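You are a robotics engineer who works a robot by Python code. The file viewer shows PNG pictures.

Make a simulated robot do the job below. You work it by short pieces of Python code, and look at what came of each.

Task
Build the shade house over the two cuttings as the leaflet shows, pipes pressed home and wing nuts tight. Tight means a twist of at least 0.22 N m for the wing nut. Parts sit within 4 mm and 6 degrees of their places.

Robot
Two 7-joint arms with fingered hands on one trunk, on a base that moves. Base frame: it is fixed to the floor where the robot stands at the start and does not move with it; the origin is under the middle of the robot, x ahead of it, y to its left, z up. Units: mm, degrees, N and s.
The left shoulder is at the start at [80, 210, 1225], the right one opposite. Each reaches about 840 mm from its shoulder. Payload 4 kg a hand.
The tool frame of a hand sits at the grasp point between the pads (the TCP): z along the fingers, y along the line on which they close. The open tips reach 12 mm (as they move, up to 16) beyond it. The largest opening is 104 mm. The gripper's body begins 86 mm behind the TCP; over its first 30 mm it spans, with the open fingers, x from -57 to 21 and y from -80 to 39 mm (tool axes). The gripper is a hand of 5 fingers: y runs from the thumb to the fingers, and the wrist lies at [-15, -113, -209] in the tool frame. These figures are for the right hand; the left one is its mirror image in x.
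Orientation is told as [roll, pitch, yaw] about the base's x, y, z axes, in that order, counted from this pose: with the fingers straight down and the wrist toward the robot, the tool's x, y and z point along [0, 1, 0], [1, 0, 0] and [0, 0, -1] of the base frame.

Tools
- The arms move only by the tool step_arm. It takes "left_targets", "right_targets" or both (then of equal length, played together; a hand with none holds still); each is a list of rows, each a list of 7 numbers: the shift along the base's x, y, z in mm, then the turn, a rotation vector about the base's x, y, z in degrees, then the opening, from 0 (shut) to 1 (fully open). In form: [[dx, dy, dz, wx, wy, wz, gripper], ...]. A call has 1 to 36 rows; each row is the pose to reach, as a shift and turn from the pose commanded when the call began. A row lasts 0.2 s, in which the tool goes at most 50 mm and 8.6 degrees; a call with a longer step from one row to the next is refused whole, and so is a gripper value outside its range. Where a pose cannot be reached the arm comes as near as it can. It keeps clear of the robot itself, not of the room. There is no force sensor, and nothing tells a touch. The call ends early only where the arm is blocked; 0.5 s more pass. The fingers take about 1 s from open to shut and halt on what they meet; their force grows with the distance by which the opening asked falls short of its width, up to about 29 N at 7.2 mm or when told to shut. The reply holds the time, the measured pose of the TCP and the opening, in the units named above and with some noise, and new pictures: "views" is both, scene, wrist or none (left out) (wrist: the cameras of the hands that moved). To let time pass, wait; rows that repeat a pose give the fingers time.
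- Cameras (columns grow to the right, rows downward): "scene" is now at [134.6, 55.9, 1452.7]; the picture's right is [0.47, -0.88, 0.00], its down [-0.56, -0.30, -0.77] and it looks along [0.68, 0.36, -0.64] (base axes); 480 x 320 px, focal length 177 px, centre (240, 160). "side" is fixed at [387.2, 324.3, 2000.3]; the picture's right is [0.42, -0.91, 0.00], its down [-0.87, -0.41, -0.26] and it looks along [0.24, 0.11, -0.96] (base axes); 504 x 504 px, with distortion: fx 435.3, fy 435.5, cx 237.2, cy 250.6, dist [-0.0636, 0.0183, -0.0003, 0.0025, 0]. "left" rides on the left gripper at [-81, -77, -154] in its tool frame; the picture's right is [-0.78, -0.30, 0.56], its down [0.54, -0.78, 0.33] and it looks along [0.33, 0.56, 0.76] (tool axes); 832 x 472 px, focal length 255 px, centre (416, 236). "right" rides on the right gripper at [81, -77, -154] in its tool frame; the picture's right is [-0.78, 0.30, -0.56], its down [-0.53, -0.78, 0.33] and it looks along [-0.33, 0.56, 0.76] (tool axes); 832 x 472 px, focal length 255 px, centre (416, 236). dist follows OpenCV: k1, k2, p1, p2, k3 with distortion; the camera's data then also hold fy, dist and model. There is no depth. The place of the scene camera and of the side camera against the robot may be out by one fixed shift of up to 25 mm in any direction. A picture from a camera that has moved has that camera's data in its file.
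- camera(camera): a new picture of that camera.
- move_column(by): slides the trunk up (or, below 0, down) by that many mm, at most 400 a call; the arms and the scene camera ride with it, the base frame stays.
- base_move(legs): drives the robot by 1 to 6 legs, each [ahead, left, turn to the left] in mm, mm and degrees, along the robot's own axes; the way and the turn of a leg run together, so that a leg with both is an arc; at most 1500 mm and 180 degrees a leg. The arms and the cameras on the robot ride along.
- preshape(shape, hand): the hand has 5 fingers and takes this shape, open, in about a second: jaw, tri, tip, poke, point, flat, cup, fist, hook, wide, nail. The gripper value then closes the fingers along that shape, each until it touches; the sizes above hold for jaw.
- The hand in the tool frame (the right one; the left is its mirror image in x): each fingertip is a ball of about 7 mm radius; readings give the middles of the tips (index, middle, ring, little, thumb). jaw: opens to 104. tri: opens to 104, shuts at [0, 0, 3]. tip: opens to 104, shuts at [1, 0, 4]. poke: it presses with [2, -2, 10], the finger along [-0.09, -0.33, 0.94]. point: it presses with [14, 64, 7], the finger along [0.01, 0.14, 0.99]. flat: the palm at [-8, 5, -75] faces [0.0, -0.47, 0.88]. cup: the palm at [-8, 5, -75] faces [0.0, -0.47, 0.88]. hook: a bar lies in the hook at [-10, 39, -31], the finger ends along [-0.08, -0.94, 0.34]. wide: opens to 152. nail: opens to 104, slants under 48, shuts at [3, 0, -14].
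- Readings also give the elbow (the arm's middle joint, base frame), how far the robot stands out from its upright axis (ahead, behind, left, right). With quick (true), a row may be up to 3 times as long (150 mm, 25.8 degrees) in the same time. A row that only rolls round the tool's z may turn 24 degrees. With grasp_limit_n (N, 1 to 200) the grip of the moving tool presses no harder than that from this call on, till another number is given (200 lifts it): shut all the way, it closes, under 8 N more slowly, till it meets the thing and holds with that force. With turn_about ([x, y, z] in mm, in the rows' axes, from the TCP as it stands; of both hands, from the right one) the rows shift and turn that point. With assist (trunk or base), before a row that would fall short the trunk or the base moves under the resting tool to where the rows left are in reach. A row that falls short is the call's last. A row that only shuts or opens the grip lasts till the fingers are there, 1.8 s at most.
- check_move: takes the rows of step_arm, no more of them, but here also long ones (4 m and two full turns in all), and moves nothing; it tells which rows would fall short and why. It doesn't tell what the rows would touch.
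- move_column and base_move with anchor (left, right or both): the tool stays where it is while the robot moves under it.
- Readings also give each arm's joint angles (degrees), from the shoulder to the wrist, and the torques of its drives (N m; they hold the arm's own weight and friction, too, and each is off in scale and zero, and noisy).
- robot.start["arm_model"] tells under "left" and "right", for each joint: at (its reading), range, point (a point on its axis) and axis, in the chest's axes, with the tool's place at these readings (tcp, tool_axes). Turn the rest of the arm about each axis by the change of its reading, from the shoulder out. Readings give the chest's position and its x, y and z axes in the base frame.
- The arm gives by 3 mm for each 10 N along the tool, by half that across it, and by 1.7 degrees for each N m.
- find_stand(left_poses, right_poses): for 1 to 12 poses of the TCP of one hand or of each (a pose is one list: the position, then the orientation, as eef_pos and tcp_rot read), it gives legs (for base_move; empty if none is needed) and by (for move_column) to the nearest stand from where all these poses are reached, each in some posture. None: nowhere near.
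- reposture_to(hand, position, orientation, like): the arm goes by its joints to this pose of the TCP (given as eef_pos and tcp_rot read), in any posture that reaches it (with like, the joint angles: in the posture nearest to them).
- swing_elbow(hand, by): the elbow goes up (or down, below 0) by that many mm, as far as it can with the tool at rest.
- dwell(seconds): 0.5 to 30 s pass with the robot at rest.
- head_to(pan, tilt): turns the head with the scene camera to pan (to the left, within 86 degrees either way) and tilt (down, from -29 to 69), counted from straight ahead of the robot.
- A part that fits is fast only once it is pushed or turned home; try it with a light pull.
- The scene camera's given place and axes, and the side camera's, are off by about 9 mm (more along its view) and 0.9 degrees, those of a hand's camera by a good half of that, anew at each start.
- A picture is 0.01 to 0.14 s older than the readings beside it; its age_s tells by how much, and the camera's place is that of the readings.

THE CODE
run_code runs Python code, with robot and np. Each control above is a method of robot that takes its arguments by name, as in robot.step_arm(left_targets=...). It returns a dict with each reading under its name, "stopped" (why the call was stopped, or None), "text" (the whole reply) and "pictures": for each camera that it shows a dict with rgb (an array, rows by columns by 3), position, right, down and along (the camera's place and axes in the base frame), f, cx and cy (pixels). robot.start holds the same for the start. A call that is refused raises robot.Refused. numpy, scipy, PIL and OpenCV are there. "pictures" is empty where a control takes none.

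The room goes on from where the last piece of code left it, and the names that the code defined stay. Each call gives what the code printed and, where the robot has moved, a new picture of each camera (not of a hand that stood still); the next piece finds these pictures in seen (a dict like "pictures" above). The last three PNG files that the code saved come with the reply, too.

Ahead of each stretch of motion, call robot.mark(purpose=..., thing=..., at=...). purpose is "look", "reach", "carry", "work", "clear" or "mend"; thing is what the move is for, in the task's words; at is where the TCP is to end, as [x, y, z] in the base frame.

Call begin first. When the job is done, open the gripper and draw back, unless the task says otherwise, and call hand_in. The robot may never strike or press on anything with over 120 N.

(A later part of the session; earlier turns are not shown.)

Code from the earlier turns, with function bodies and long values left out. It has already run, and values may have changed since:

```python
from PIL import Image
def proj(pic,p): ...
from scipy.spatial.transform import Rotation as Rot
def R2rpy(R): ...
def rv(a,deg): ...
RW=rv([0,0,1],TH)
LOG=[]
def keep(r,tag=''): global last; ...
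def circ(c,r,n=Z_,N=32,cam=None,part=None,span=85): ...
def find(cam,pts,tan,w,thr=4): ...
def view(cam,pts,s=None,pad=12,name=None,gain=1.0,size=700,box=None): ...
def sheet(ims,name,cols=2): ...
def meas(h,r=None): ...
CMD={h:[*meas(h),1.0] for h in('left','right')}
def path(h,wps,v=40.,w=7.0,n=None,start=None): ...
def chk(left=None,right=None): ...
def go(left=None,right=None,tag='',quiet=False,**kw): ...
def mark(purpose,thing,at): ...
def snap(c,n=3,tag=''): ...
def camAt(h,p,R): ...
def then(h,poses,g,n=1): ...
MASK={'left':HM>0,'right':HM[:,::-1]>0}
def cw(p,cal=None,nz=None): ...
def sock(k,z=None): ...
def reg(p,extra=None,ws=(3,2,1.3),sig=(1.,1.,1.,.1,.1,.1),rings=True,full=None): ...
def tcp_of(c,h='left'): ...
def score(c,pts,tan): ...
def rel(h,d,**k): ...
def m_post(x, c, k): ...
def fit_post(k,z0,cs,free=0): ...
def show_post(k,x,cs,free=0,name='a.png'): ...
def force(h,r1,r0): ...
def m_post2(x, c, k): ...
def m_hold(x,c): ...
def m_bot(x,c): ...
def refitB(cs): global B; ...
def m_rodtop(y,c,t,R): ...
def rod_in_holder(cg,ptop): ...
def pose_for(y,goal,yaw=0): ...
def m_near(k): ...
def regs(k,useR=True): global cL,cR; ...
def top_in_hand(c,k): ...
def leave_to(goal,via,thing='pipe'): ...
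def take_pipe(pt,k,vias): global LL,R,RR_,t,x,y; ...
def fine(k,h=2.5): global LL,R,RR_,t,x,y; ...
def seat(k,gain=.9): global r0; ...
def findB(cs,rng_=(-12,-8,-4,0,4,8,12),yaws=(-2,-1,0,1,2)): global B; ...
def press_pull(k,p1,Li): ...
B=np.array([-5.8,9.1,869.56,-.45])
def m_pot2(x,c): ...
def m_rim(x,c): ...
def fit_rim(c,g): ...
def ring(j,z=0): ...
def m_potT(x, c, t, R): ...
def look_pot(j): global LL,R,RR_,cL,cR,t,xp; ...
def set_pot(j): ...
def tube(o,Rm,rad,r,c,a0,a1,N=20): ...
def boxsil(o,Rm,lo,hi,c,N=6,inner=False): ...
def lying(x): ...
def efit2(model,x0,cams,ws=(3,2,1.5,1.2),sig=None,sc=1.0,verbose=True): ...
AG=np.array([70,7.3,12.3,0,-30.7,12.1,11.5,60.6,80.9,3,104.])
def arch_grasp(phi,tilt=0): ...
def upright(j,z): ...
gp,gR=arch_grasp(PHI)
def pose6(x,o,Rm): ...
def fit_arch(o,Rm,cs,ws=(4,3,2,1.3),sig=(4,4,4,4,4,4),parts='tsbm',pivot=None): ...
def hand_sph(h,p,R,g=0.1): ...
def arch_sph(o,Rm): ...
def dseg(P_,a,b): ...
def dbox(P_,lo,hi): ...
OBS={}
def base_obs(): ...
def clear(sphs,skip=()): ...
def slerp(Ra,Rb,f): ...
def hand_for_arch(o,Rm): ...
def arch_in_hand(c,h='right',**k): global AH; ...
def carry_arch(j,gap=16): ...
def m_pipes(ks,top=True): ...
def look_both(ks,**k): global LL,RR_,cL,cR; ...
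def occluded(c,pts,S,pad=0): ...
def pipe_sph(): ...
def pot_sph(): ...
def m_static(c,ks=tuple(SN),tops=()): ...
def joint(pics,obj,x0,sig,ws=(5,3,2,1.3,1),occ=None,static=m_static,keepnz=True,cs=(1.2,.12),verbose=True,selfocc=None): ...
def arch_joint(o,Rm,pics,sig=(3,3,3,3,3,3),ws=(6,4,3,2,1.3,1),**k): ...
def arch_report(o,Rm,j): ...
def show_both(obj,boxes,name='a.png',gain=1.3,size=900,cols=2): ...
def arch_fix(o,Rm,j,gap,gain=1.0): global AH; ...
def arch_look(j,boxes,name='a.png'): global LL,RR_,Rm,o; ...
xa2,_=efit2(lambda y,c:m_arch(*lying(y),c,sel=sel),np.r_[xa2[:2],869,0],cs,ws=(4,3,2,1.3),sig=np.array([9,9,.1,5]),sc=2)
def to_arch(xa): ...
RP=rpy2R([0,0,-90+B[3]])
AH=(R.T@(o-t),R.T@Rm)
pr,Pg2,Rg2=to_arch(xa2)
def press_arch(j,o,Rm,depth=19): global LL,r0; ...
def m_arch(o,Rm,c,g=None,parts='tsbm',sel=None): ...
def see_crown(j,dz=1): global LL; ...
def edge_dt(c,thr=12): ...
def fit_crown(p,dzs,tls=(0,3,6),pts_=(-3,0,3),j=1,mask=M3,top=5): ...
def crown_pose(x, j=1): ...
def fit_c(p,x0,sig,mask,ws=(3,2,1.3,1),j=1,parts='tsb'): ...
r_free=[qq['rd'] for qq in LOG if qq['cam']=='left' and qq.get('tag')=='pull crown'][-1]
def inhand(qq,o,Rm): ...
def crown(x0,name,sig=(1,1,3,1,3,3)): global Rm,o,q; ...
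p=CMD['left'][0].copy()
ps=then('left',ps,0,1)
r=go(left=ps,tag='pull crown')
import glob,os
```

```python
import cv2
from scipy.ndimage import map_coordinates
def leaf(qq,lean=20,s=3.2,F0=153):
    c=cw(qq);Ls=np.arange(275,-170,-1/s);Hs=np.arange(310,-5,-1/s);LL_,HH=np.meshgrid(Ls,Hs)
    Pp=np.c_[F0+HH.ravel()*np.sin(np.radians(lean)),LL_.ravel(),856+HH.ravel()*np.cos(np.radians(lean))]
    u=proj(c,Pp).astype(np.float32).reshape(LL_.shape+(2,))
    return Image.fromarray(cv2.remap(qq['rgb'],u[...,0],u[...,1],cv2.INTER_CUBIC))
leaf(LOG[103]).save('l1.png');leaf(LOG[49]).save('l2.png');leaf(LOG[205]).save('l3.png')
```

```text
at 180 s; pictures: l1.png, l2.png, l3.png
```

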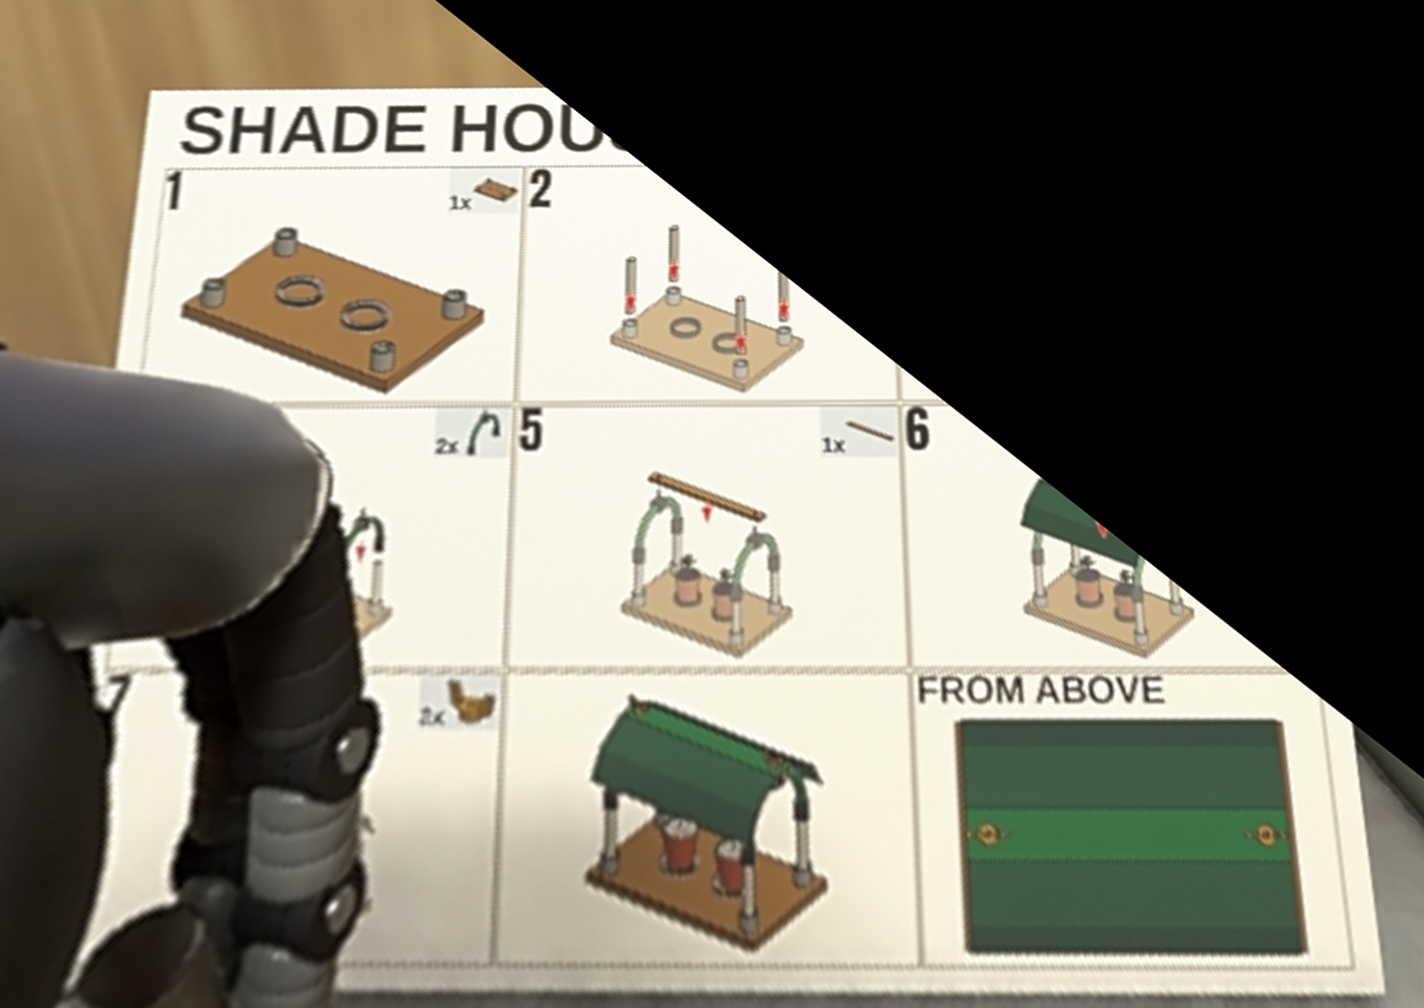

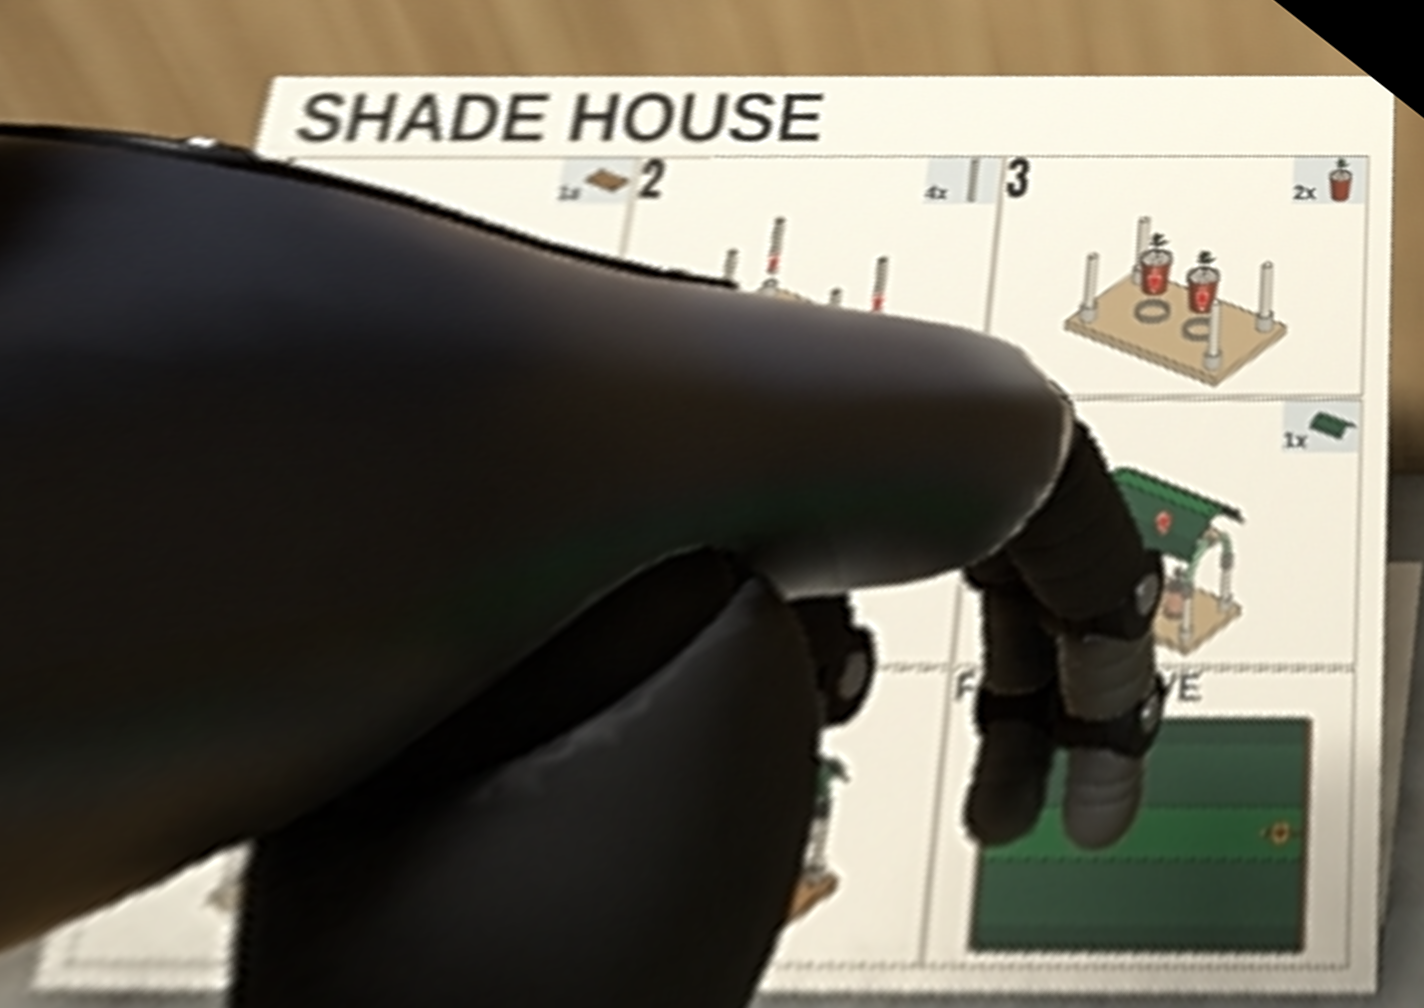

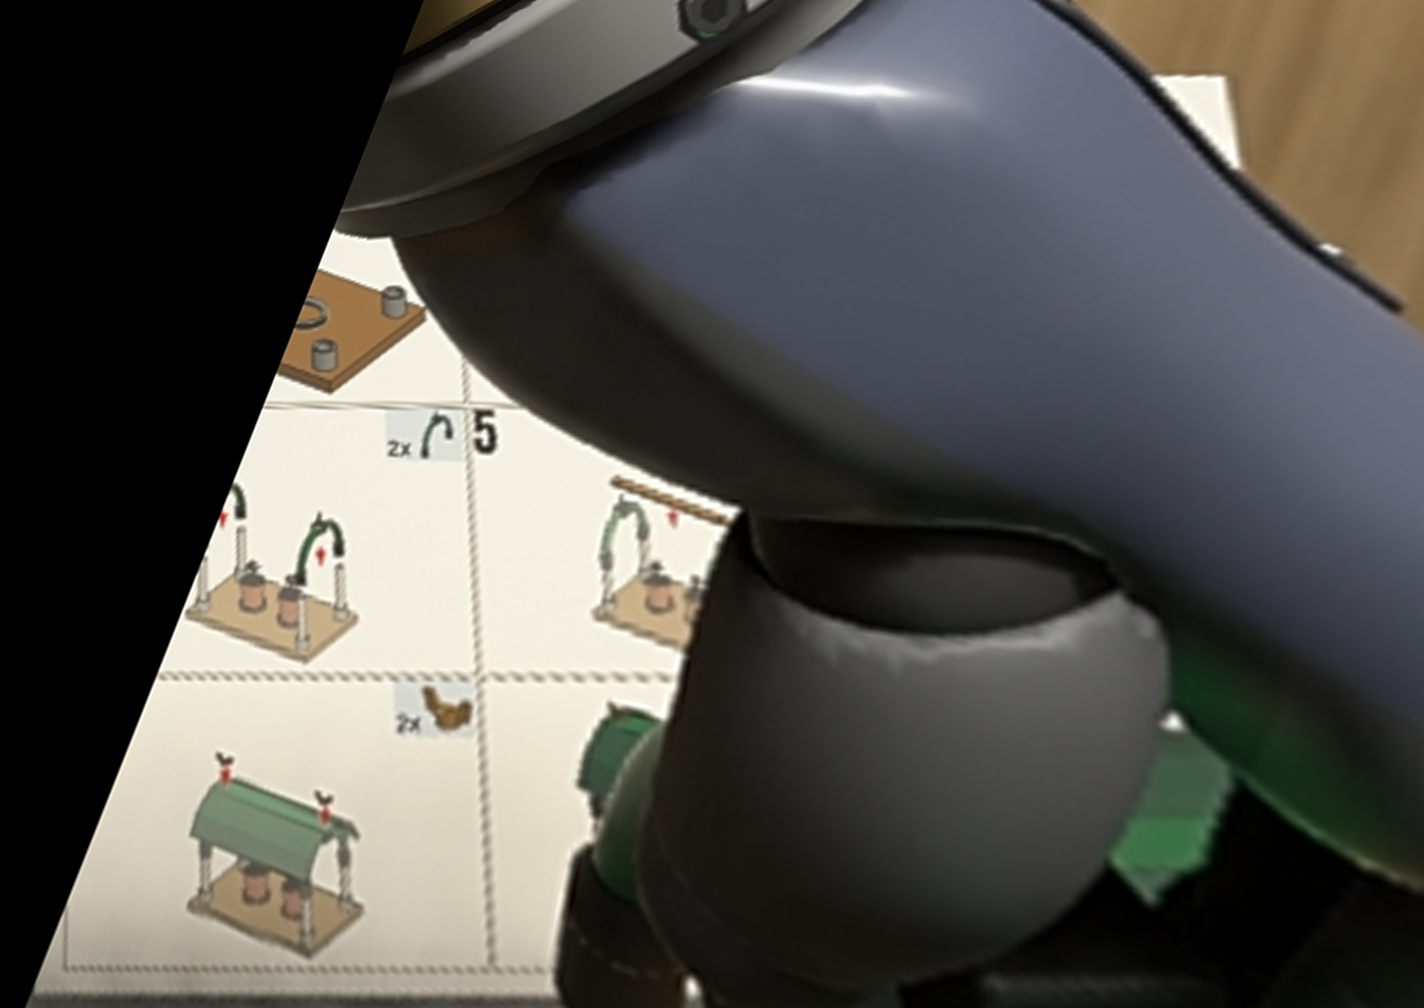

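```python
prev=None
for i,qq in enumerate(LOG[:122]):
    if qq['cam']=='left' and qq.get('tag'):
        rd=qq['rd'];p,R=meas('left',rd)
        f=force('left',rd,prev) if prev is not None and np.linalg.norm(meas('left',prev)[0]-p)<40 else None
        print(i,rd['time'],qq['tag'],p,rd['left_opening'],np.round(rd['left_joint torques'],1),f);prev=rd
ims=[]
for i in (85,89,92,96):
    c=cw(LOG[i]);pts=np.r_[circ(sock('FL',120),8,N=16)[0],circ(sock('FL',25.8),12,N=16)[0]]
    ims.append(view(c,pts,size=600,pad=25,gain=1.5))
sheet(ims,'p1.png')
```

```text
2 0.0 start [-329.31   71.72 1076.3 ] 103.7 [ 0.9 10.2  1.6  2.4  0.3  0.6  0.2] None
6 7.8 above p4 [ 77.75 225.68 999.3 ] 51.2 [ 0.7 13.4  3.8  4.  -0.4  0.5  0.2] None
9 11.2 grip p4 [ 73.4  226.92 955.3 ] 3.9 [ 1.1 12.7  3.3  4.8 -0.2  0.4  0.2] None
11 14.4 pipe over BR [  60.63 -126.25 1001.9 ] 5.3 [ 1.3 15.7  2.4  3.8 -1.1  0.3  0.1] None
14 15.8 aligned BR [  64.63 -125.73  997.1 ] 4.5 [ 0.9 16.1  2.9  3.7 -1.2  0.2  0.2] [-0.25  0.27  0.75]
17 16.7 aligned BR [  64.43 -127.27  994.8 ] 3.5 [ 1.2 16.5  3.1  3.9 -1.1  0.2  0.2] [-0.66  0.38  0.8 ]
30 21.4 aligned BR [  67.3  -127.36  992.3 ] 6.1 [ 1.1 16.5  2.9  3.5 -0.8  0.3  0.2] [ 0.11 -0.68 -1.06]
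33 22.6 in BR [  66.6  -127.51  978.9 ] 6.1 [ 1.4 16.6  2.6  4.2 -1.   0.3  0.2] [-0.13  0.24  1.16]
36 24.4 press BR [  66.65 -128.18  966.3 ] 3.4 [1.  8.6 1.  0.8 0.3 0.1 0.2] [  2.92  -2.63 -15.66]
39 25.2 press BR2 [  67.13 -128.59  965.4 ] 4.5 [ 0.6  5.8  0.4 -1.6  1.1  0.   0.2] [ 2.09 -1.52 -7.76]
42 26.4 pull BR [  66.65 -127.64  967.3 ] 5.3 [ 0.6 19.3  3.2  6.  -1.5  0.8  0.3] [-4.99  3.1  28.67]
45 27.3 pull BR [  67.25 -129.61  970.1 ] 2.9 [ 0.5 20.1  3.7  5.3 -1.5  0.6  0.2] [-0.26  0.99  0.67]
48 30.0 off BR [  66.2  -108.97 1015.9 ] 51.6 [ 1.  16.3  3.2  3.1 -0.8  0.4  0.2] None
51 32.9 above p3 [  72.48  292.15 1000.3 ] 51.6 [ 0.8 13.6  3.7  4.3 -0.4  0.5  0.2] None
53 36.3 grip p3 [ 73.83 294.4  954.1 ] 9.2 [ 0.8 13.   3.1  4.4 -0.2  0.4  0.2] None
56 40.4 over FR [ -72.37 -123.48  995.1 ] 7.3 [ 1.2 12.9  3.5  3.7 -1.   0.1  0.2] None
59 42.1 in FR [ -75.64 -124.08  970.1 ] 7.3 [ 0.9 13.8  3.3  2.8 -1.   0.2  0.2] [ 1.31 -0.41 -1.05]
62 43.9 press FR [ -74.09 -123.74  965.1 ] 4.1 [ 0.5  4.5  0.2 -1.4  1.7  0.   0.1] [  0.62  -2.74 -22.09]
65 45.3 pull FR [ -73.86 -126.32  974.6 ] 4.5 [ 0.7 15.   4.1  4.4 -1.4  0.2  0.2] [-2.34  3.46 27.84]
68 51.3 above [ 73.12 363.54 998.6 ] 50.1 [ 0.9 14.5  3.6  4.  -0.   0.6  0.3] None
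71 53.7 grip [ 73.73 363.72 953.4 ] 8.5 [ 1.  13.4  3.5  5.   0.   0.6  0.2] None
73 57.2 over FL [-62.35 122.31 999.2 ] 6.9 [ 1.1  9.4  2.9  3.  -0.9  0.4  0.2] None
76 57.9 rim FL [-64.42 125.97 995.5 ] 6.9 [ 1.   9.   2.9  3.1 -0.9  0.4  0.2] [-0.13 -0.25 -0.1 ]
79 59.9 in FL [-65.13 125.28 967.9 ] 7.0 [ 0.5  9.5  2.9  2.9 -0.6  0.2  0.2] [-0.94 -0.02 -0.36]
81 61.8 press FL [-61.04 119.71 954.9 ] 0.5 [ 2.9  7.4  1.6  1.9 -0.3 -1.6  0. ] [-4.99  5.05 -4.06]
83 63.2 pull FL [-64.11 123.03 971.8 ] 0.0 [ 2.  10.   3.6  3.6 -1.2 -0.2  0.1] [ 2.81 -1.97  8.14]
88 65.1 above FL [ -73.    134.03 1009.5 ] 36.7 [ 1.   9.8  3.1  2.5 -0.7  0.3  0.2] None
91 67.8 regrip FL [-71.22 136.   969.5 ] 7.9 [ 1.1  9.   3.4  3.5 -0.9  0.4  0.2] None
93 69.0 press FL [-71.31 136.57 965.8 ] 8.3 [ 1.4  2.3 -2.3 -2.5  2.3 -1.3  0.1] [  0.76  -3.75 -28.09]
95 70.5 pull FL [-73.63 134.07 972.  ] 7.1 [ 1.5 10.4  4.1  5.2 -1.7  0.6  0.3] [-1.74  4.84 35.69]
97 76.5 above [ 75.1  435.04 999.2 ] 50.4 [ 1.  14.7  2.9  4.4  0.1  0.6  0.3] None
100 79.1 grip [ 73.63 435.43 954.7 ] 8.5 [ 0.9 14.2  3.1  5.1  0.2  0.5  0.2] None
102 82.8 over BL [ 67.74 127.21 996.8 ] 7.7 [ 1.2 13.3  3.7  3.4 -0.6  0.5  0.2] None
105 83.5 rim BL [ 66.6  129.19 998.4 ] 7.7 [ 0.8 12.9  3.5  3.7 -0.8  0.4  0.2] [-0.1   0.04  0.04]
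108 85.8 in BL [ 66.62 130.8  968.1 ] 7.7 [ 0.5 12.4  2.9  3.3 -0.5  0.4  0.2] [ 0.02 -0.71 -2.02]
110 87.1 press BL [ 68.08 130.42 964.1 ] 7.8 [ 0.8  4.4 -0.7 -0.6  1.  -0.4  0.1] [  2.9   -2.1  -17.84]
112 88.5 pull BL [ 68.69 129.52 969.  ] 6.3 [ 1.6 15.8  5.2  5.7 -2.   0.8  0.2] [-3.15  4.67 28.26]
114 93.5 above pot2 [-23.73 316.36 986.4 ] 84.9 [ 0.5 10.8  3.   3.8 -0.4  0.5  0.2] None
118 95.1 above pot2 [-75.43 236.94 968.  ] 85.0 [ 1.1  7.6  2.5  4.  -0.6  0.6  0.2] None
120 97.4 grip pot2 [-74.5  238.94 911.7 ] 49.7 [ 1.2  6.8  2.3  5.4 -0.4  0.6  0.2] None
at 180 s; pictures: p1.png
```

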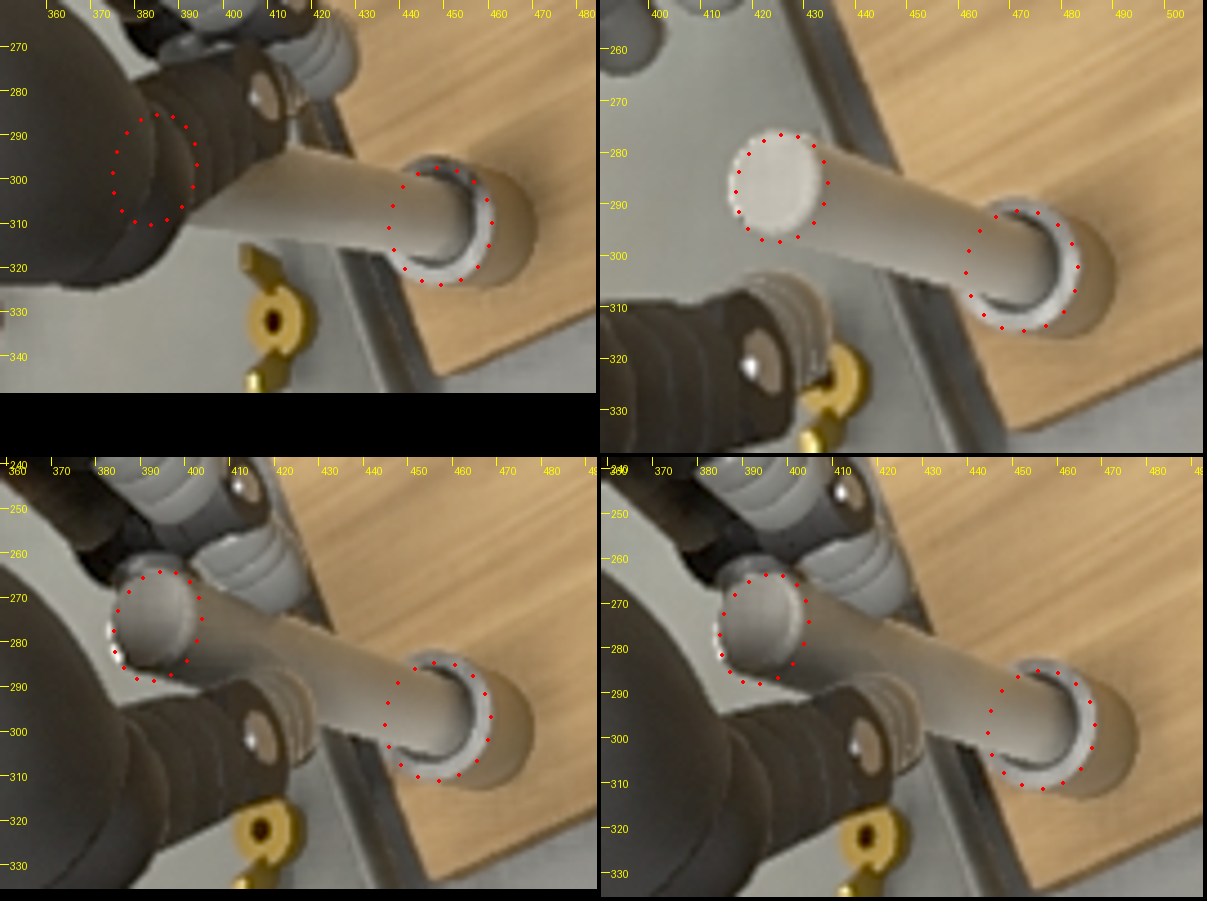

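```python
print(gp,gR,Pg2,Rg2,xa2,AH)
qr=snap('right',4);cr=cw(qr)
o2,Rm2=lying(xa2);o2,Rm2=fit_arch(o2,Rm2,[cr],sig=(4,4,.3,.1,.1,3))
t,R=tcp_of(cr,'right');print('grasp pt in tool',R.T@(o2+Rm2@gp-t),'cmd',CMD['right'][0],t)
view(cr,m_arch(o2,Rm2,cr)[0],name='r1.png',gain=1.6,size=700)
for p in ([-5,135,1130],[10,80,1135],[30,60,1135],[40,30,1135]):
    c=camAt('left',np.array(p,float),RP);u=proj(c,np.array([sock('FR',120),sock('BR',120),sock('BR',150)+[12,0,0],sock('BR',95)+[12,0,0]]));print(p,u.round().tolist(),[int(MASK['left'][int(v),int(w)]) for w,v in u])
```

```text
[53.62  0.   45.  ] [[-0.64 -0.77  0.  ]
 [ 0.    0.   -1.  ]
 [ 0.77 -0.64  0.  ]] [ -40.39 -430.9   869.6 ] [[ 0.77 -0.63  0.  ]
 [-0.63 -0.77  0.  ]
 [ 0.    0.   -1.  ]] [ -86.33 -485.69  868.97    0.59] (array([-0.42, 68.38,  7.29]), array([[-0.63,  0.06,  0.77],
       [-0.77,  0.07, -0.63],
       [-0.09, -1.  , -0.  ]]))
fit [ 2.48  0.64 -0.03  0.01 -0.01 -0.28] med px 0.36 n=115
grasp pt in tool [ 0.99 -2.95 52.43] cmd [ -40.39 -430.9   919.6 ] [ -41.69 -432.71  921.41]
[-5, 135, 1130] [[449.0, 138.0], [384.0, 190.0], [368.0, 186.0], [388.0, 200.0]] [0, 0, 0, 1]
[10, 80, 1135] [[473.0, 154.0], [401.0, 209.0], [384.0, 205.0], [404.0, 218.0]] [0, 1, 1, 1]
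[30, 60, 1135] [[491.0, 154.0], [414.0, 210.0], [396.0, 207.0], [417.0, 221.0]] [0, 0, 1, 0]
[40, 30, 1135] [[508.0, 162.0], [425.0, 221.0], [407.0, 218.0], [427.0, 231.0]] [0, 0, 1, 0]
at 180 s; pictures: r1.png
```

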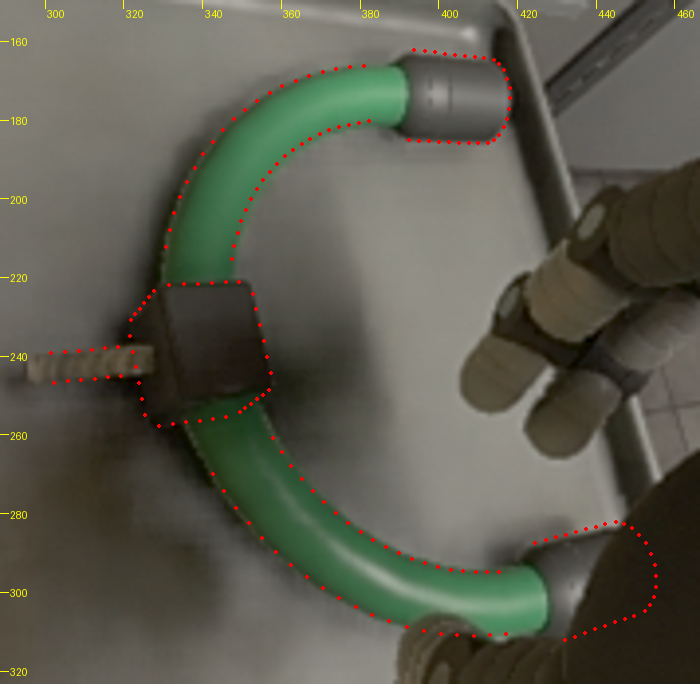

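```python
pr=CMD['right'][0]+R@(R.T@(o2+Rm2@gp-t)-[0,-1.5,3]);pr[2]=869.6;print(pr)
pl=CMD['left'][0].copy();pl[2]=1032.5
mark('reach','arch',pr)
Rr=path('right',[(pr+[0,0,18],None,.3),(pr,None,.27)],v=16);Ll=path('left',[(pl,)],n=len(Rr))
Rr=then('right',Rr+Rr[-1:],0.);Ll=then('left',Ll+Ll[-1:],.45)
r=go(left=Ll,right=Rr,grasp_limit_n=8,tag='grip arch2');print(r['right_fingertips'],r['left_fingertips'])
if 4<r['right_opening']<16 and r['left_opening']>38:
    mark('carry','arch',pr+[0,0,40])
    Rr=path('right',[(pr+[0,0,40],)],v=10);Ll=path('left',[(pl+[0,-3,45],),([0,132,1125],RP),([30,85,1135],RP)],v=25)
    r=go(left=Ll,right=Rr,tag='lift arch2')
    qr=snap('right',4);AH=(gR.T@(-gp)+[0,-1.5,3],gR.T);o2,Rm2=arch_in_hand(cw(qr),ws=(6,4,3,2,1.3));view(cw(qr),m_arch(o2,Rm2,cw(qr))[0],name='r2.png',gain=1.6,size=700)
```

```text
[ -38.79 -430.52  869.6 ]
left at [  -5.18  140.47 1040.5 ] off [ 1.34 -0.8   8.  ] rot off [-0.2  -0.56  0.03] open 46.7 q [36, 65, -62, 69, 90, -88, -71]
right at [ -39.   -431.36  870.9 ] off [-0.21 -0.84  1.3 ] rot off [-0.15  0.13  0.11] open 12.9 q [-10, 59, 78, 44, -97, -82, 102]
[[7.8, 12.3, 4.6], [-9.3, 10.5, 3.4], [-25.2, -6.4, -63.9], [-36.0, -6.8, -68.9], [-0.2, -15.9, 3.3]] [[-8.5, 31.8, 4.1], [9.0, 31.4, 2.8], [25.2, -6.6, -55.8], [37.2, -8.0, -62.3], [-0.6, -31.3, 2.9]]
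left at [  31.29   83.15 1135.  ] off [ 1.29 -1.85  0.  ] rot off [ 0.    0.1  -0.05] open 46.7 q [23, 79, -56, 58, 94, -92, -58]
right at [ -39.07 -429.17  909.8 ] off [-0.28  1.35  0.2 ] rot off [-0.01  0.14  0.11] open 12.3 q [-13, 61, 76, 51, -96, -85, 97]
fit [ -2.66  -0.32 -11.27  -5.52   2.03  -0.57] med px 0.34 n=86
turned in the hand by [-5.55  1.93  0.58] grasp point [-1.85  0.4  14.27]
at 187 s; pictures: scene, right, left, side, r2.png
```

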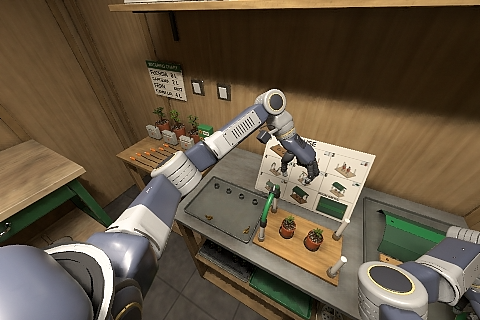

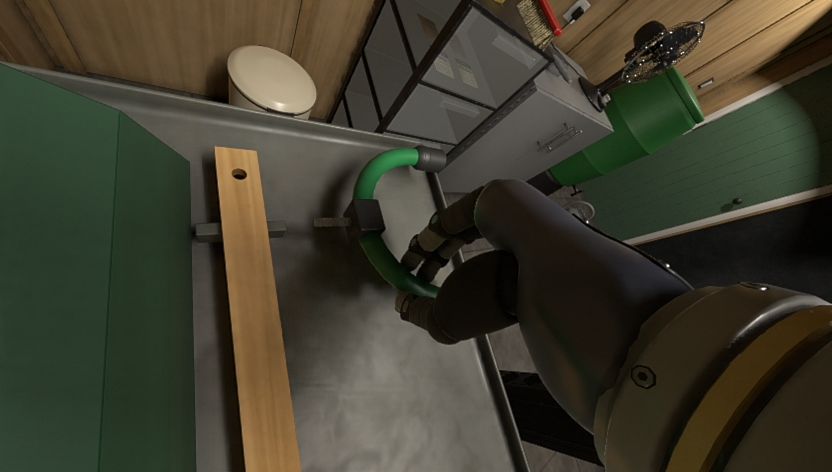

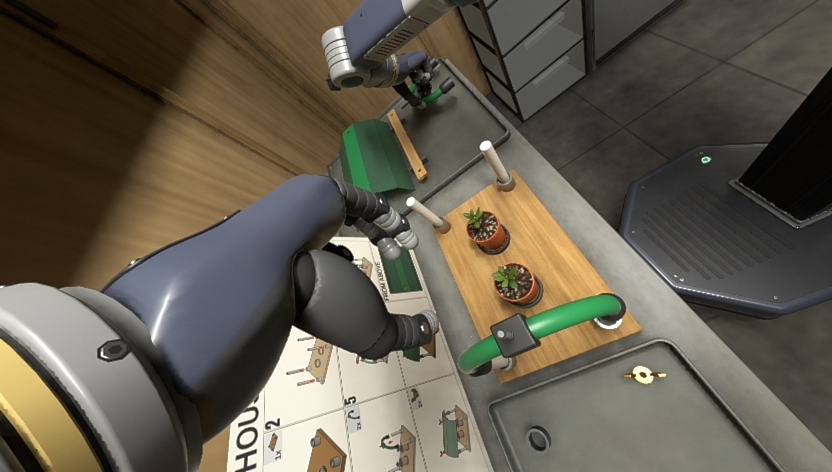

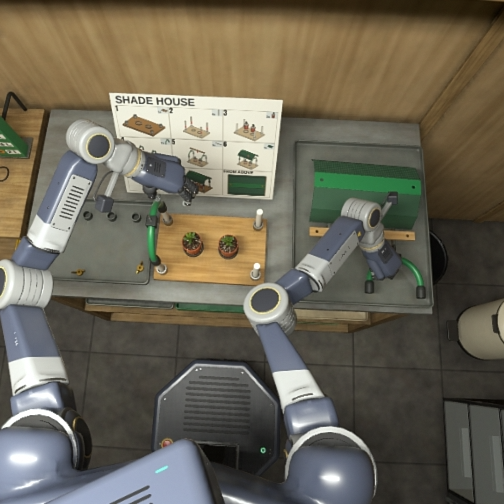

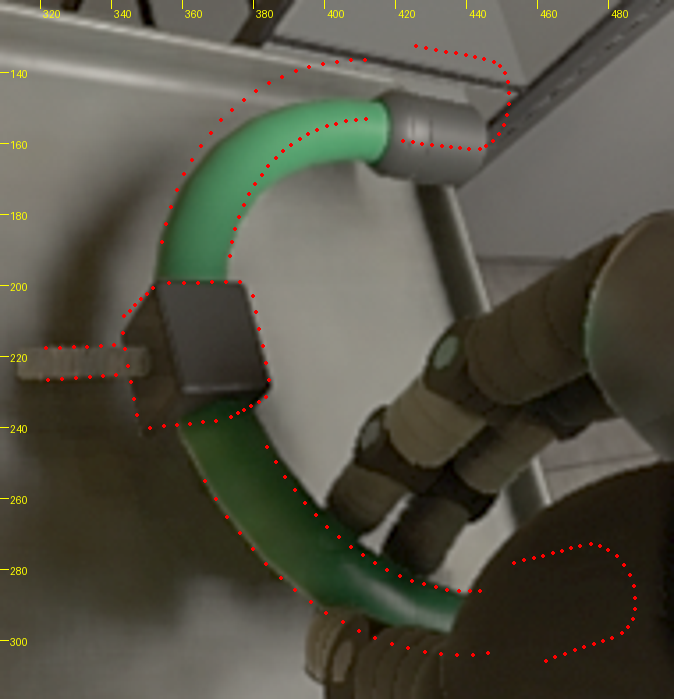

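```python
cr=cw(qr);t,R=tcp_of(cr,'right');outs=[]
for ax in range(-30,11,4):
  for ay in range(-20,21,4):
    Rt=rv([1,0,0],ax)@rv([0,1,0],ay)@gR.T;ot=np.array([0,-1.5,4])-Rt@gp;o_,R_=t+R@ot,R@Rt
    pts,tan=m_arch(o_,R_,cr);e,n,ok=find(cr,pts,tan,3);outs.append(((np.exp(-.5*(((proj(cr,pts)-e)*n).sum(1)/1.5)**2)*ok).sum(),ax,ay,o_,R_))
outs.sort(key=lambda a:-a[0]);res_=[]
for s,ax,ay,o_,R_ in outs[:5]:
    o3,R3=fit_arch(o_,R_,[cr],pivot=o_+R_@gp,sig=(3,1.5,2,5,5,5));res_.append((score(cr,*m_arch(o3,R3,cr)),o3,R3));print(ax,ay,s,res_[-1][0],R.T@(o3+R3@gp-t))
_,o2,Rm2=max(res_,key=lambda a:a[0]);AH=(R.T@(o2-t),R.T@Rm2)
print(np.degrees(Rot.from_matrix(AH[1]@gR).as_rotvec()),[(o2+Rm2@[s*70,0,-30.7]).round() for s in(1,-1)],o2+Rm2@[0,0,104],last['right_fingertips'])
view(cr,m_arch(o2,Rm2,cr)[0],name='r1.png',gain=1.6,size=700)
```

```text
fit [-0.6   1.23 -0.6  -2.54 -4.09  1.92] med px 0.55 n=90
-18 -12 65.33201370783976 35.08140025956085 [-1.25 -2.07  4.6 ]
fit [ 1.19  2.17 -0.37 -3.66 -7.1   2.55] med px 0.61 n=79
-22 -16 61.67385641885533 32.62302431954583 [-0.46 -3.93  4.37]
fit [ 0.03  1.5   0.07 -3.55 -6.97  2.3 ] med px 0.45 n=79
-22 -20 60.460934175738814 37.4323004854245 [-0.92 -2.68  3.92]
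fit [-0.19  0.17 -3.31 -2.68  1.6  -0.2 ] med px 0.46 n=83
-26 -20 60.351201789423726 35.85215553456564 [-0.25 -1.52  7.31]
fit [-2.36 -0.55 -9.82 -6.01 -3.42  0.89] med px 0.38 n=82
-6 -4 60.027499079607416 43.600661707238395 [-1.47  0.4  13.83]
[-8.48  2.51 -0.24] [array([-117., -415.,  897.]), array([-115., -554.,  917.])] [  18.49 -483.08  898.71] [[7.8, 12.3, 4.6], [-9.3, 10.5, 3.4], [-24.9, -4.6, -65.4], [-36.8, -6.3, -69.7], [-0.2, -15.9, 3.3]]
at 187 s; pictures: r1.png
```

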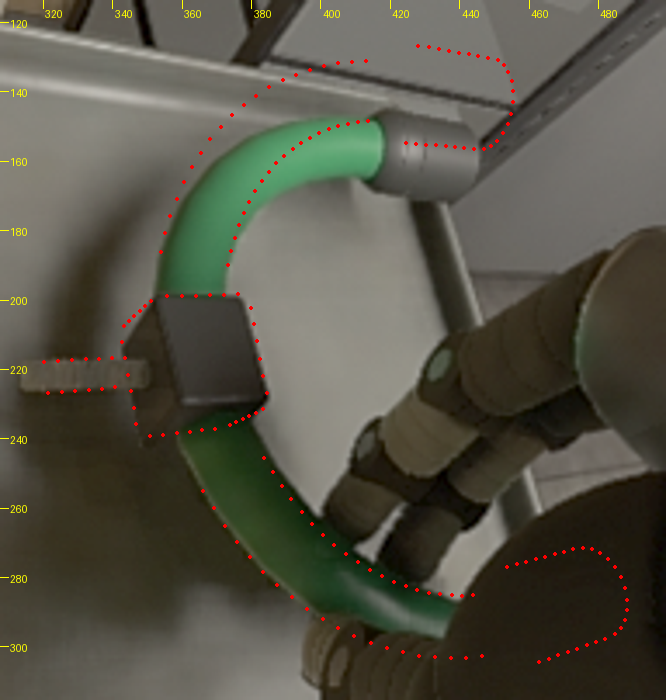

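```python
def refit_hand(cr,axs=range(0,31,3),ays=range(-15,16,3),azs=(-3,0,3),zs=(4,8,12),top=6):
    t,R=tcp_of(cr,'right');outs=[]
    for ax in axs:
      for ay in ays:
       for az in azs:
        for z in zs:
          Rt=rv([1,0,0],ax)@rv([0,1,0],ay)@rv([0,0,1],az)@gR.T;ot=np.array([0,-1.5,z])-Rt@gp;o_,R_=t+R@ot,R@Rt
          u=proj(cr,np.array([o_+R_@v for v in KP]));outs.append((np.abs(u-KU).sum(),ax,ay,o_,R_))
    outs.sort(key=lambda a:a[0]);res_=[]
    for s,ax,ay,o_,R_ in outs[:top]:
        o3,R3=fit_arch(o_,R_,[cr],pivot=o_+R_@gp,sig=(3,1.5,3,5,5,5));res_.append((score(cr,*m_arch(o3,R3,cr)),o3,R3));print(ax,ay,s,res_[-1][0],R.T@(o3+R3@gp-t))
    return max(res_,key=lambda a:a[0])[1:]
KP=np.array([[-70,0,0],[0,0,104],[0,0,81.]]);KU=np.array([[415,157],[313,222],[348,221.]])
o2,Rm2=refit_hand(cr);AH=(R.T@(o2-t),R.T@Rm2)
print(np.degrees(Rot.from_matrix(AH[1]@gR).as_rotvec()),[(o2+Rm2@[s*70,0,-30.7]).round() for s in(1,-1)],o2+Rm2@[0,0,104])
view(cr,m_arch(o2,Rm2,cr)[0],name='r2.png',gain=1.6,size=700)
```

```text
fit [-0.35  1.48  7.81  3.56 -1.08  0.33] med px 0.26 n=122
0 -3 4.84864128306873 80.66329979951757 [-1.22 -2.4   4.19]
fit [-0.41  1.43  3.67  1.63 -3.38  0.24] med px 0.25 n=122
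0 -6 6.191161895178311 80.82159315563429 [-1.23 -2.33  4.33]
fit [-0.29  1.51  0.01 -2.48 -3.8   0.05] med px 0.26 n=122
3 -9 6.996035117247487 80.83249185519426 [-1.18 -2.48  3.99]
fit [-0.42  1.44  3.64  1.18  0.81  0.36] med px 0.25 n=122
3 -3 7.7127945653529935 80.7653204938297 [-1.24 -2.33  4.35]
fit [-0.29  1.5   0.   -0.59 -1.48  0.21] med px 0.25 n=122
3 -6 7.79146547783435 80.885863055838 [-1.18 -2.48  4.  ]
fit [-0.38  1.44  3.76 -0.65 -1.47  0.2 ] med px 0.26 n=122
3 -6 8.647720783190664 80.7478207060794 [-1.21 -2.36  4.24]
[ 3.35 -4.58  2.57] [array([-114., -410.,  908.]), array([-119., -549.,  895.])] [  17.68 -483.87  897.99]
at 187 s; pictures: r2.png
```

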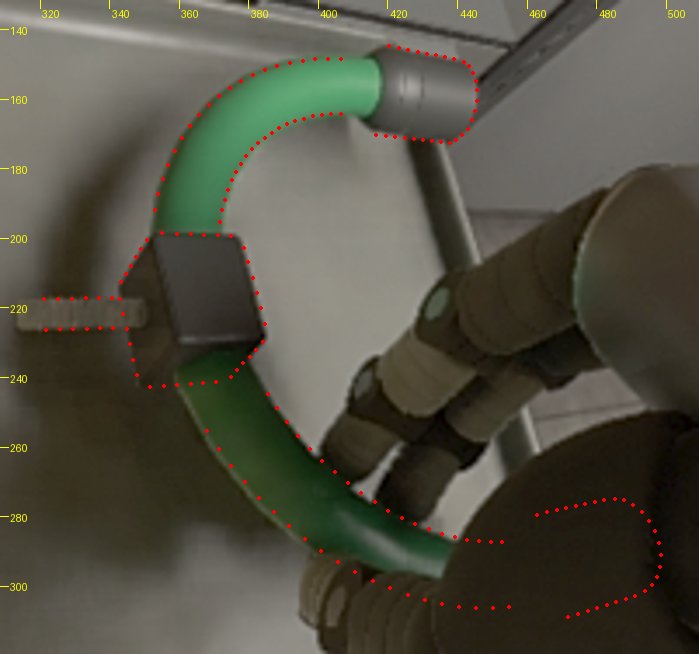

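```python
ql=snap('left',4);cl=reg(ql,m_pipes(['FL','BL','FR','BR'],top=False),rings=False,sig=(2,2,2,.12,.12,.12))
print(B)
oa,Ra=upright(1,B[2]+120-AG[4]-21.5);qq=dict(ql);oa,Ra=arch_joint(oa,Ra,[qq],sig=(1,1,3,2,1,.5));arch_report(oa,Ra,1)
view(cw(qq),m_arch(oa,Ra,cw(qq))[0],name='r1.png',gain=1.4,size=900)
ps=carry_arch(-1)
print(list(OBS));clear([hand_sph('right',p,R_) for p,R_,g in ps]);clear([arch_sph(p+R_@AH[0],R_@AH[1]) for p,R_,g in ps])
HL=hand_sph('left',*CMD['left']);print(min((np.linalg.norm(arch_sph(p+R_@AH[0],R_@AH[1])[:,None,:3]-HL[None,:,:3],axis=2)-HL[None,:,3]).min() for p,R_,g in ps))
print(len(ps),ps[-1][0],R2rpy(RW@ps[-1][1]));chk(right=ps)
```

```text
reg left [-2.66  0.46 -3.05  0.18  0.01 -0.18] n 193 med 0.29
[ -5.8    9.1  869.56  -0.45]
joint [-0.94  0.54 -0.55 -0.84 -1.46  0.01] med 0.26 [('left', [-1.0, -2.0, 2.2, 0.1, -0.1, -0.1], 254, 129)]
FL mouth minus pipe top [  0.97  -0.58 -22.43]
BL mouth minus pipe top [  0.96  -0.53 -18.85]
turn needed [ 0.84  1.46 -0.01]
['pipeFL', 'pipeBL', 'pipeFR', 'pipeBR', 'pot1', 'pot-1', 'bench', 'leaflet', 'roof', 'ridge', 'archL']
{'pipeFR': (51, 20, 4), 'bench': (51, 0, 0)}
{'pipeFR': (14, 20, 20), 'pipeBR': (14, 20, 22), 'bench': (32, 0, 22), 'ridge': (35, 0, 25)}
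145.73650325957507
21 [ -58.14 -119.26 1080.52] [91.86 37.48 17.5 ]
every row is in reach
right fingertips at the last pose, as now bent (base frame): [[653.0, 394.0, 1080.0], [642.0, 391.0, 1067.0], [641.0, 318.0, 1062.0], [634.0, 311.0, 1053.0], [627.0, 385.0, 1091.0]]
at 187 s; pictures: scene, side, r1.png
```

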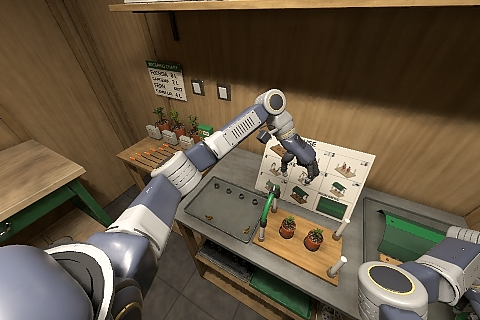

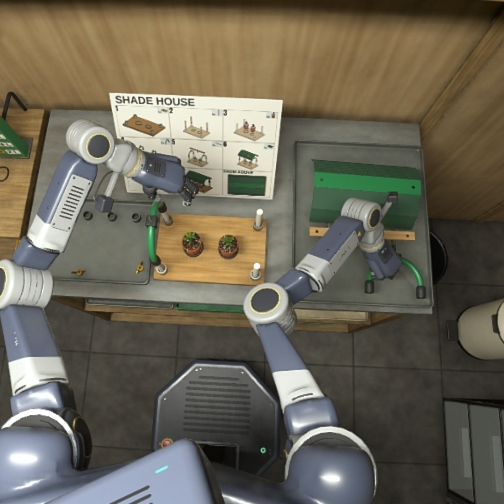

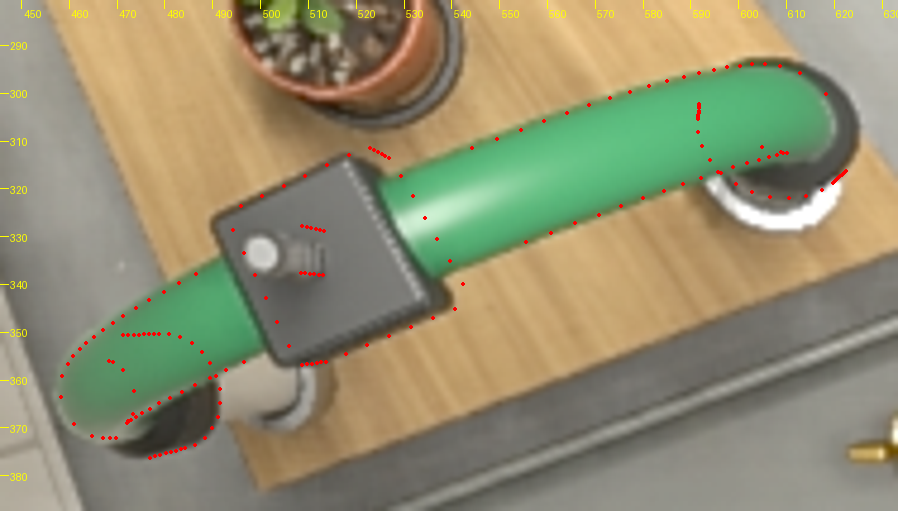

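```python
mark('carry','arch',ps[-1][0])
r=go(right=then('right',ps,0.,1),tag='arch2 over')
LL=snap('left',4);RR_=snap('right',4);LL['nz']=np.array([0,-2,2.5,0,0,0.])
cR=reg(RR_,m_pipes(['FR','BR']),ws=(4,3,2,1.3),rings=False,sig=(1.5,1.5,1.5,.15,.15,.15))
t,R=tcp_of(cw(RR_),'right');o,Rm=t+R@AH[0],R@AH[1]
o,Rm=arch_joint(o,Rm,[LL,RR_]);arch_report(o,Rm,-1)
sheet([view(c,np.r_[m_arch(o,Rm,c)[0],m_pipes(['FR','BR'])(c)[0]],gain=1.4,size=900,pad=20) for c in (cw(LL),cw(RR_))],'r2.png')
```

```text
right at [ -58.87 -119.28 1082.4 ] off [-0.72 -0.02  1.88] rot off [-0.11  0.23  0.19] open 12.1 q [-24, 90, 129, 104, -37, -109, -23]
reg right [-0.48 -0.13  0.04 -0.07 -0.09  0.02] n 44 med 0.18
joint [-1.21 -0.83  1.85 -2.41  3.01  1.87] med 0.25 [('left', [-0.2, -2.3, 1.9, 0.0, -0.2, -0.1], 263, 179), ('right', [-0.9, -0.0, 0.2, -0.1, -0.0, 0.0], 49, 113)]
FR mouth minus pipe top [-6.69 -4.48 20.28]
BR mouth minus pipe top [-6.93  0.26 12.25]
turn needed [ 2.42 -3.27 -2.01]
at 192 s; pictures: scene, right, side, r2.png
```

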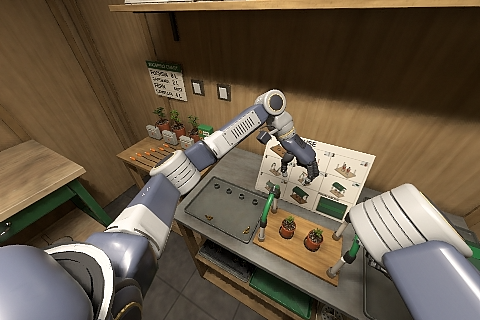

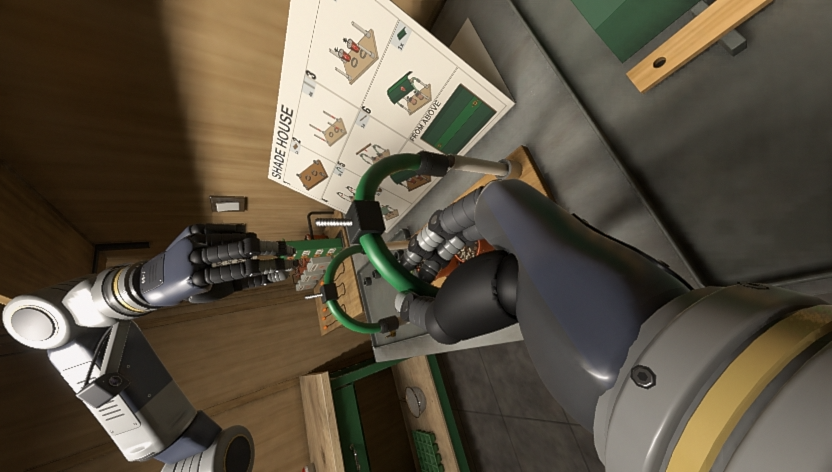

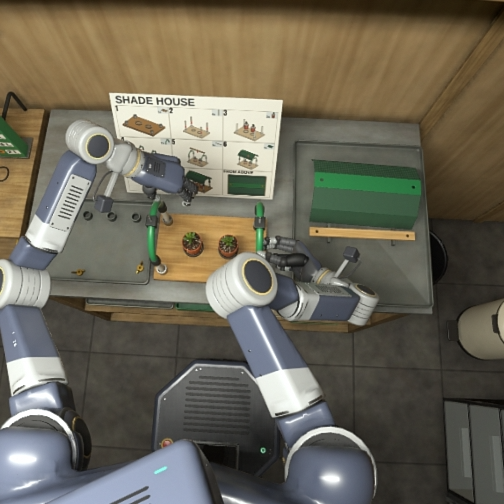

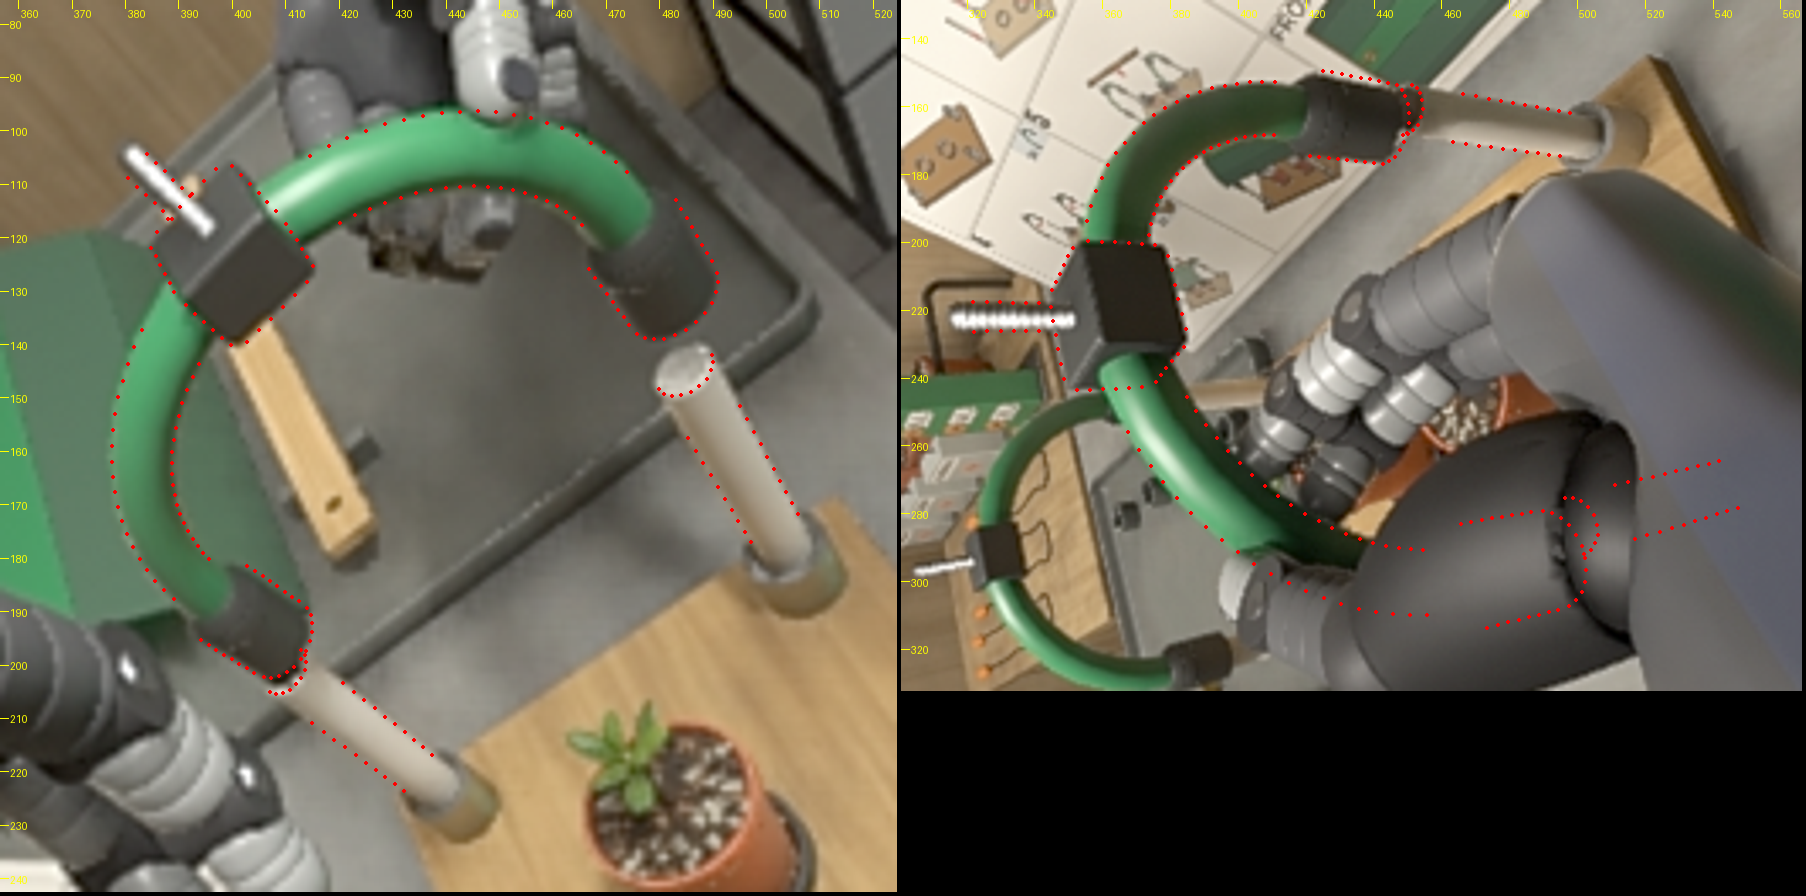

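```python
p1,R1=arch_fix(o,Rm,-1,4.5)
mark('carry','arch',p1)
r=go(right=then('right',path('right',[(p1,R1)],n=4),0.,2),tag='arch2 rim')
def look2(name,j=-1):
    global LL,RR_,o,Rm
    nl=LL['nz'];nr=RR_['nz'];LL=snap('left',4);RR_=snap('right',4);LL['nz']=nl;RR_['nz']=nr*.5
    t,R=tcp_of(cw(RR_),'right');o,Rm=t+R@AH[0],R@AH[1]
    o,Rm=arch_joint(o,Rm,[LL,RR_]);arch_report(o,Rm,j)
    sheet([view(c,np.r_[m_arch(o,Rm,c)[0],m_pipes(['FR','BR'])(c)[0]],gain=1.4,size=900,pad=20) for c in (cw(LL),cw(RR_))],name)
look2('r1.png')
```

```text
right at [ -56.98 -118.11 1067.3 ] off [-1.31  0.52  1.36] rot off [0.03 0.17 0.05] open 12.1 q [-22, 87, 134, 102, -31, -109, -26]
joint [ 0.72  0.94  1.35 -0.25  0.08 -0.12] med 0.25 [('left', [-0.2, -1.8, 2.0, 0.1, -0.1, -0.1], 264, 181), ('right', [-2.0, -0.3, 1.1, 0.0, -0.2, 0.0], 35, 112)]
FR mouth minus pipe top [-0.04  0.54  5.27]
BR mouth minus pipe top [-0.    0.18  5.37]
turn needed [0.29 0.04 0.15]
at 194 s; pictures: scene, right, side, r1.png
```

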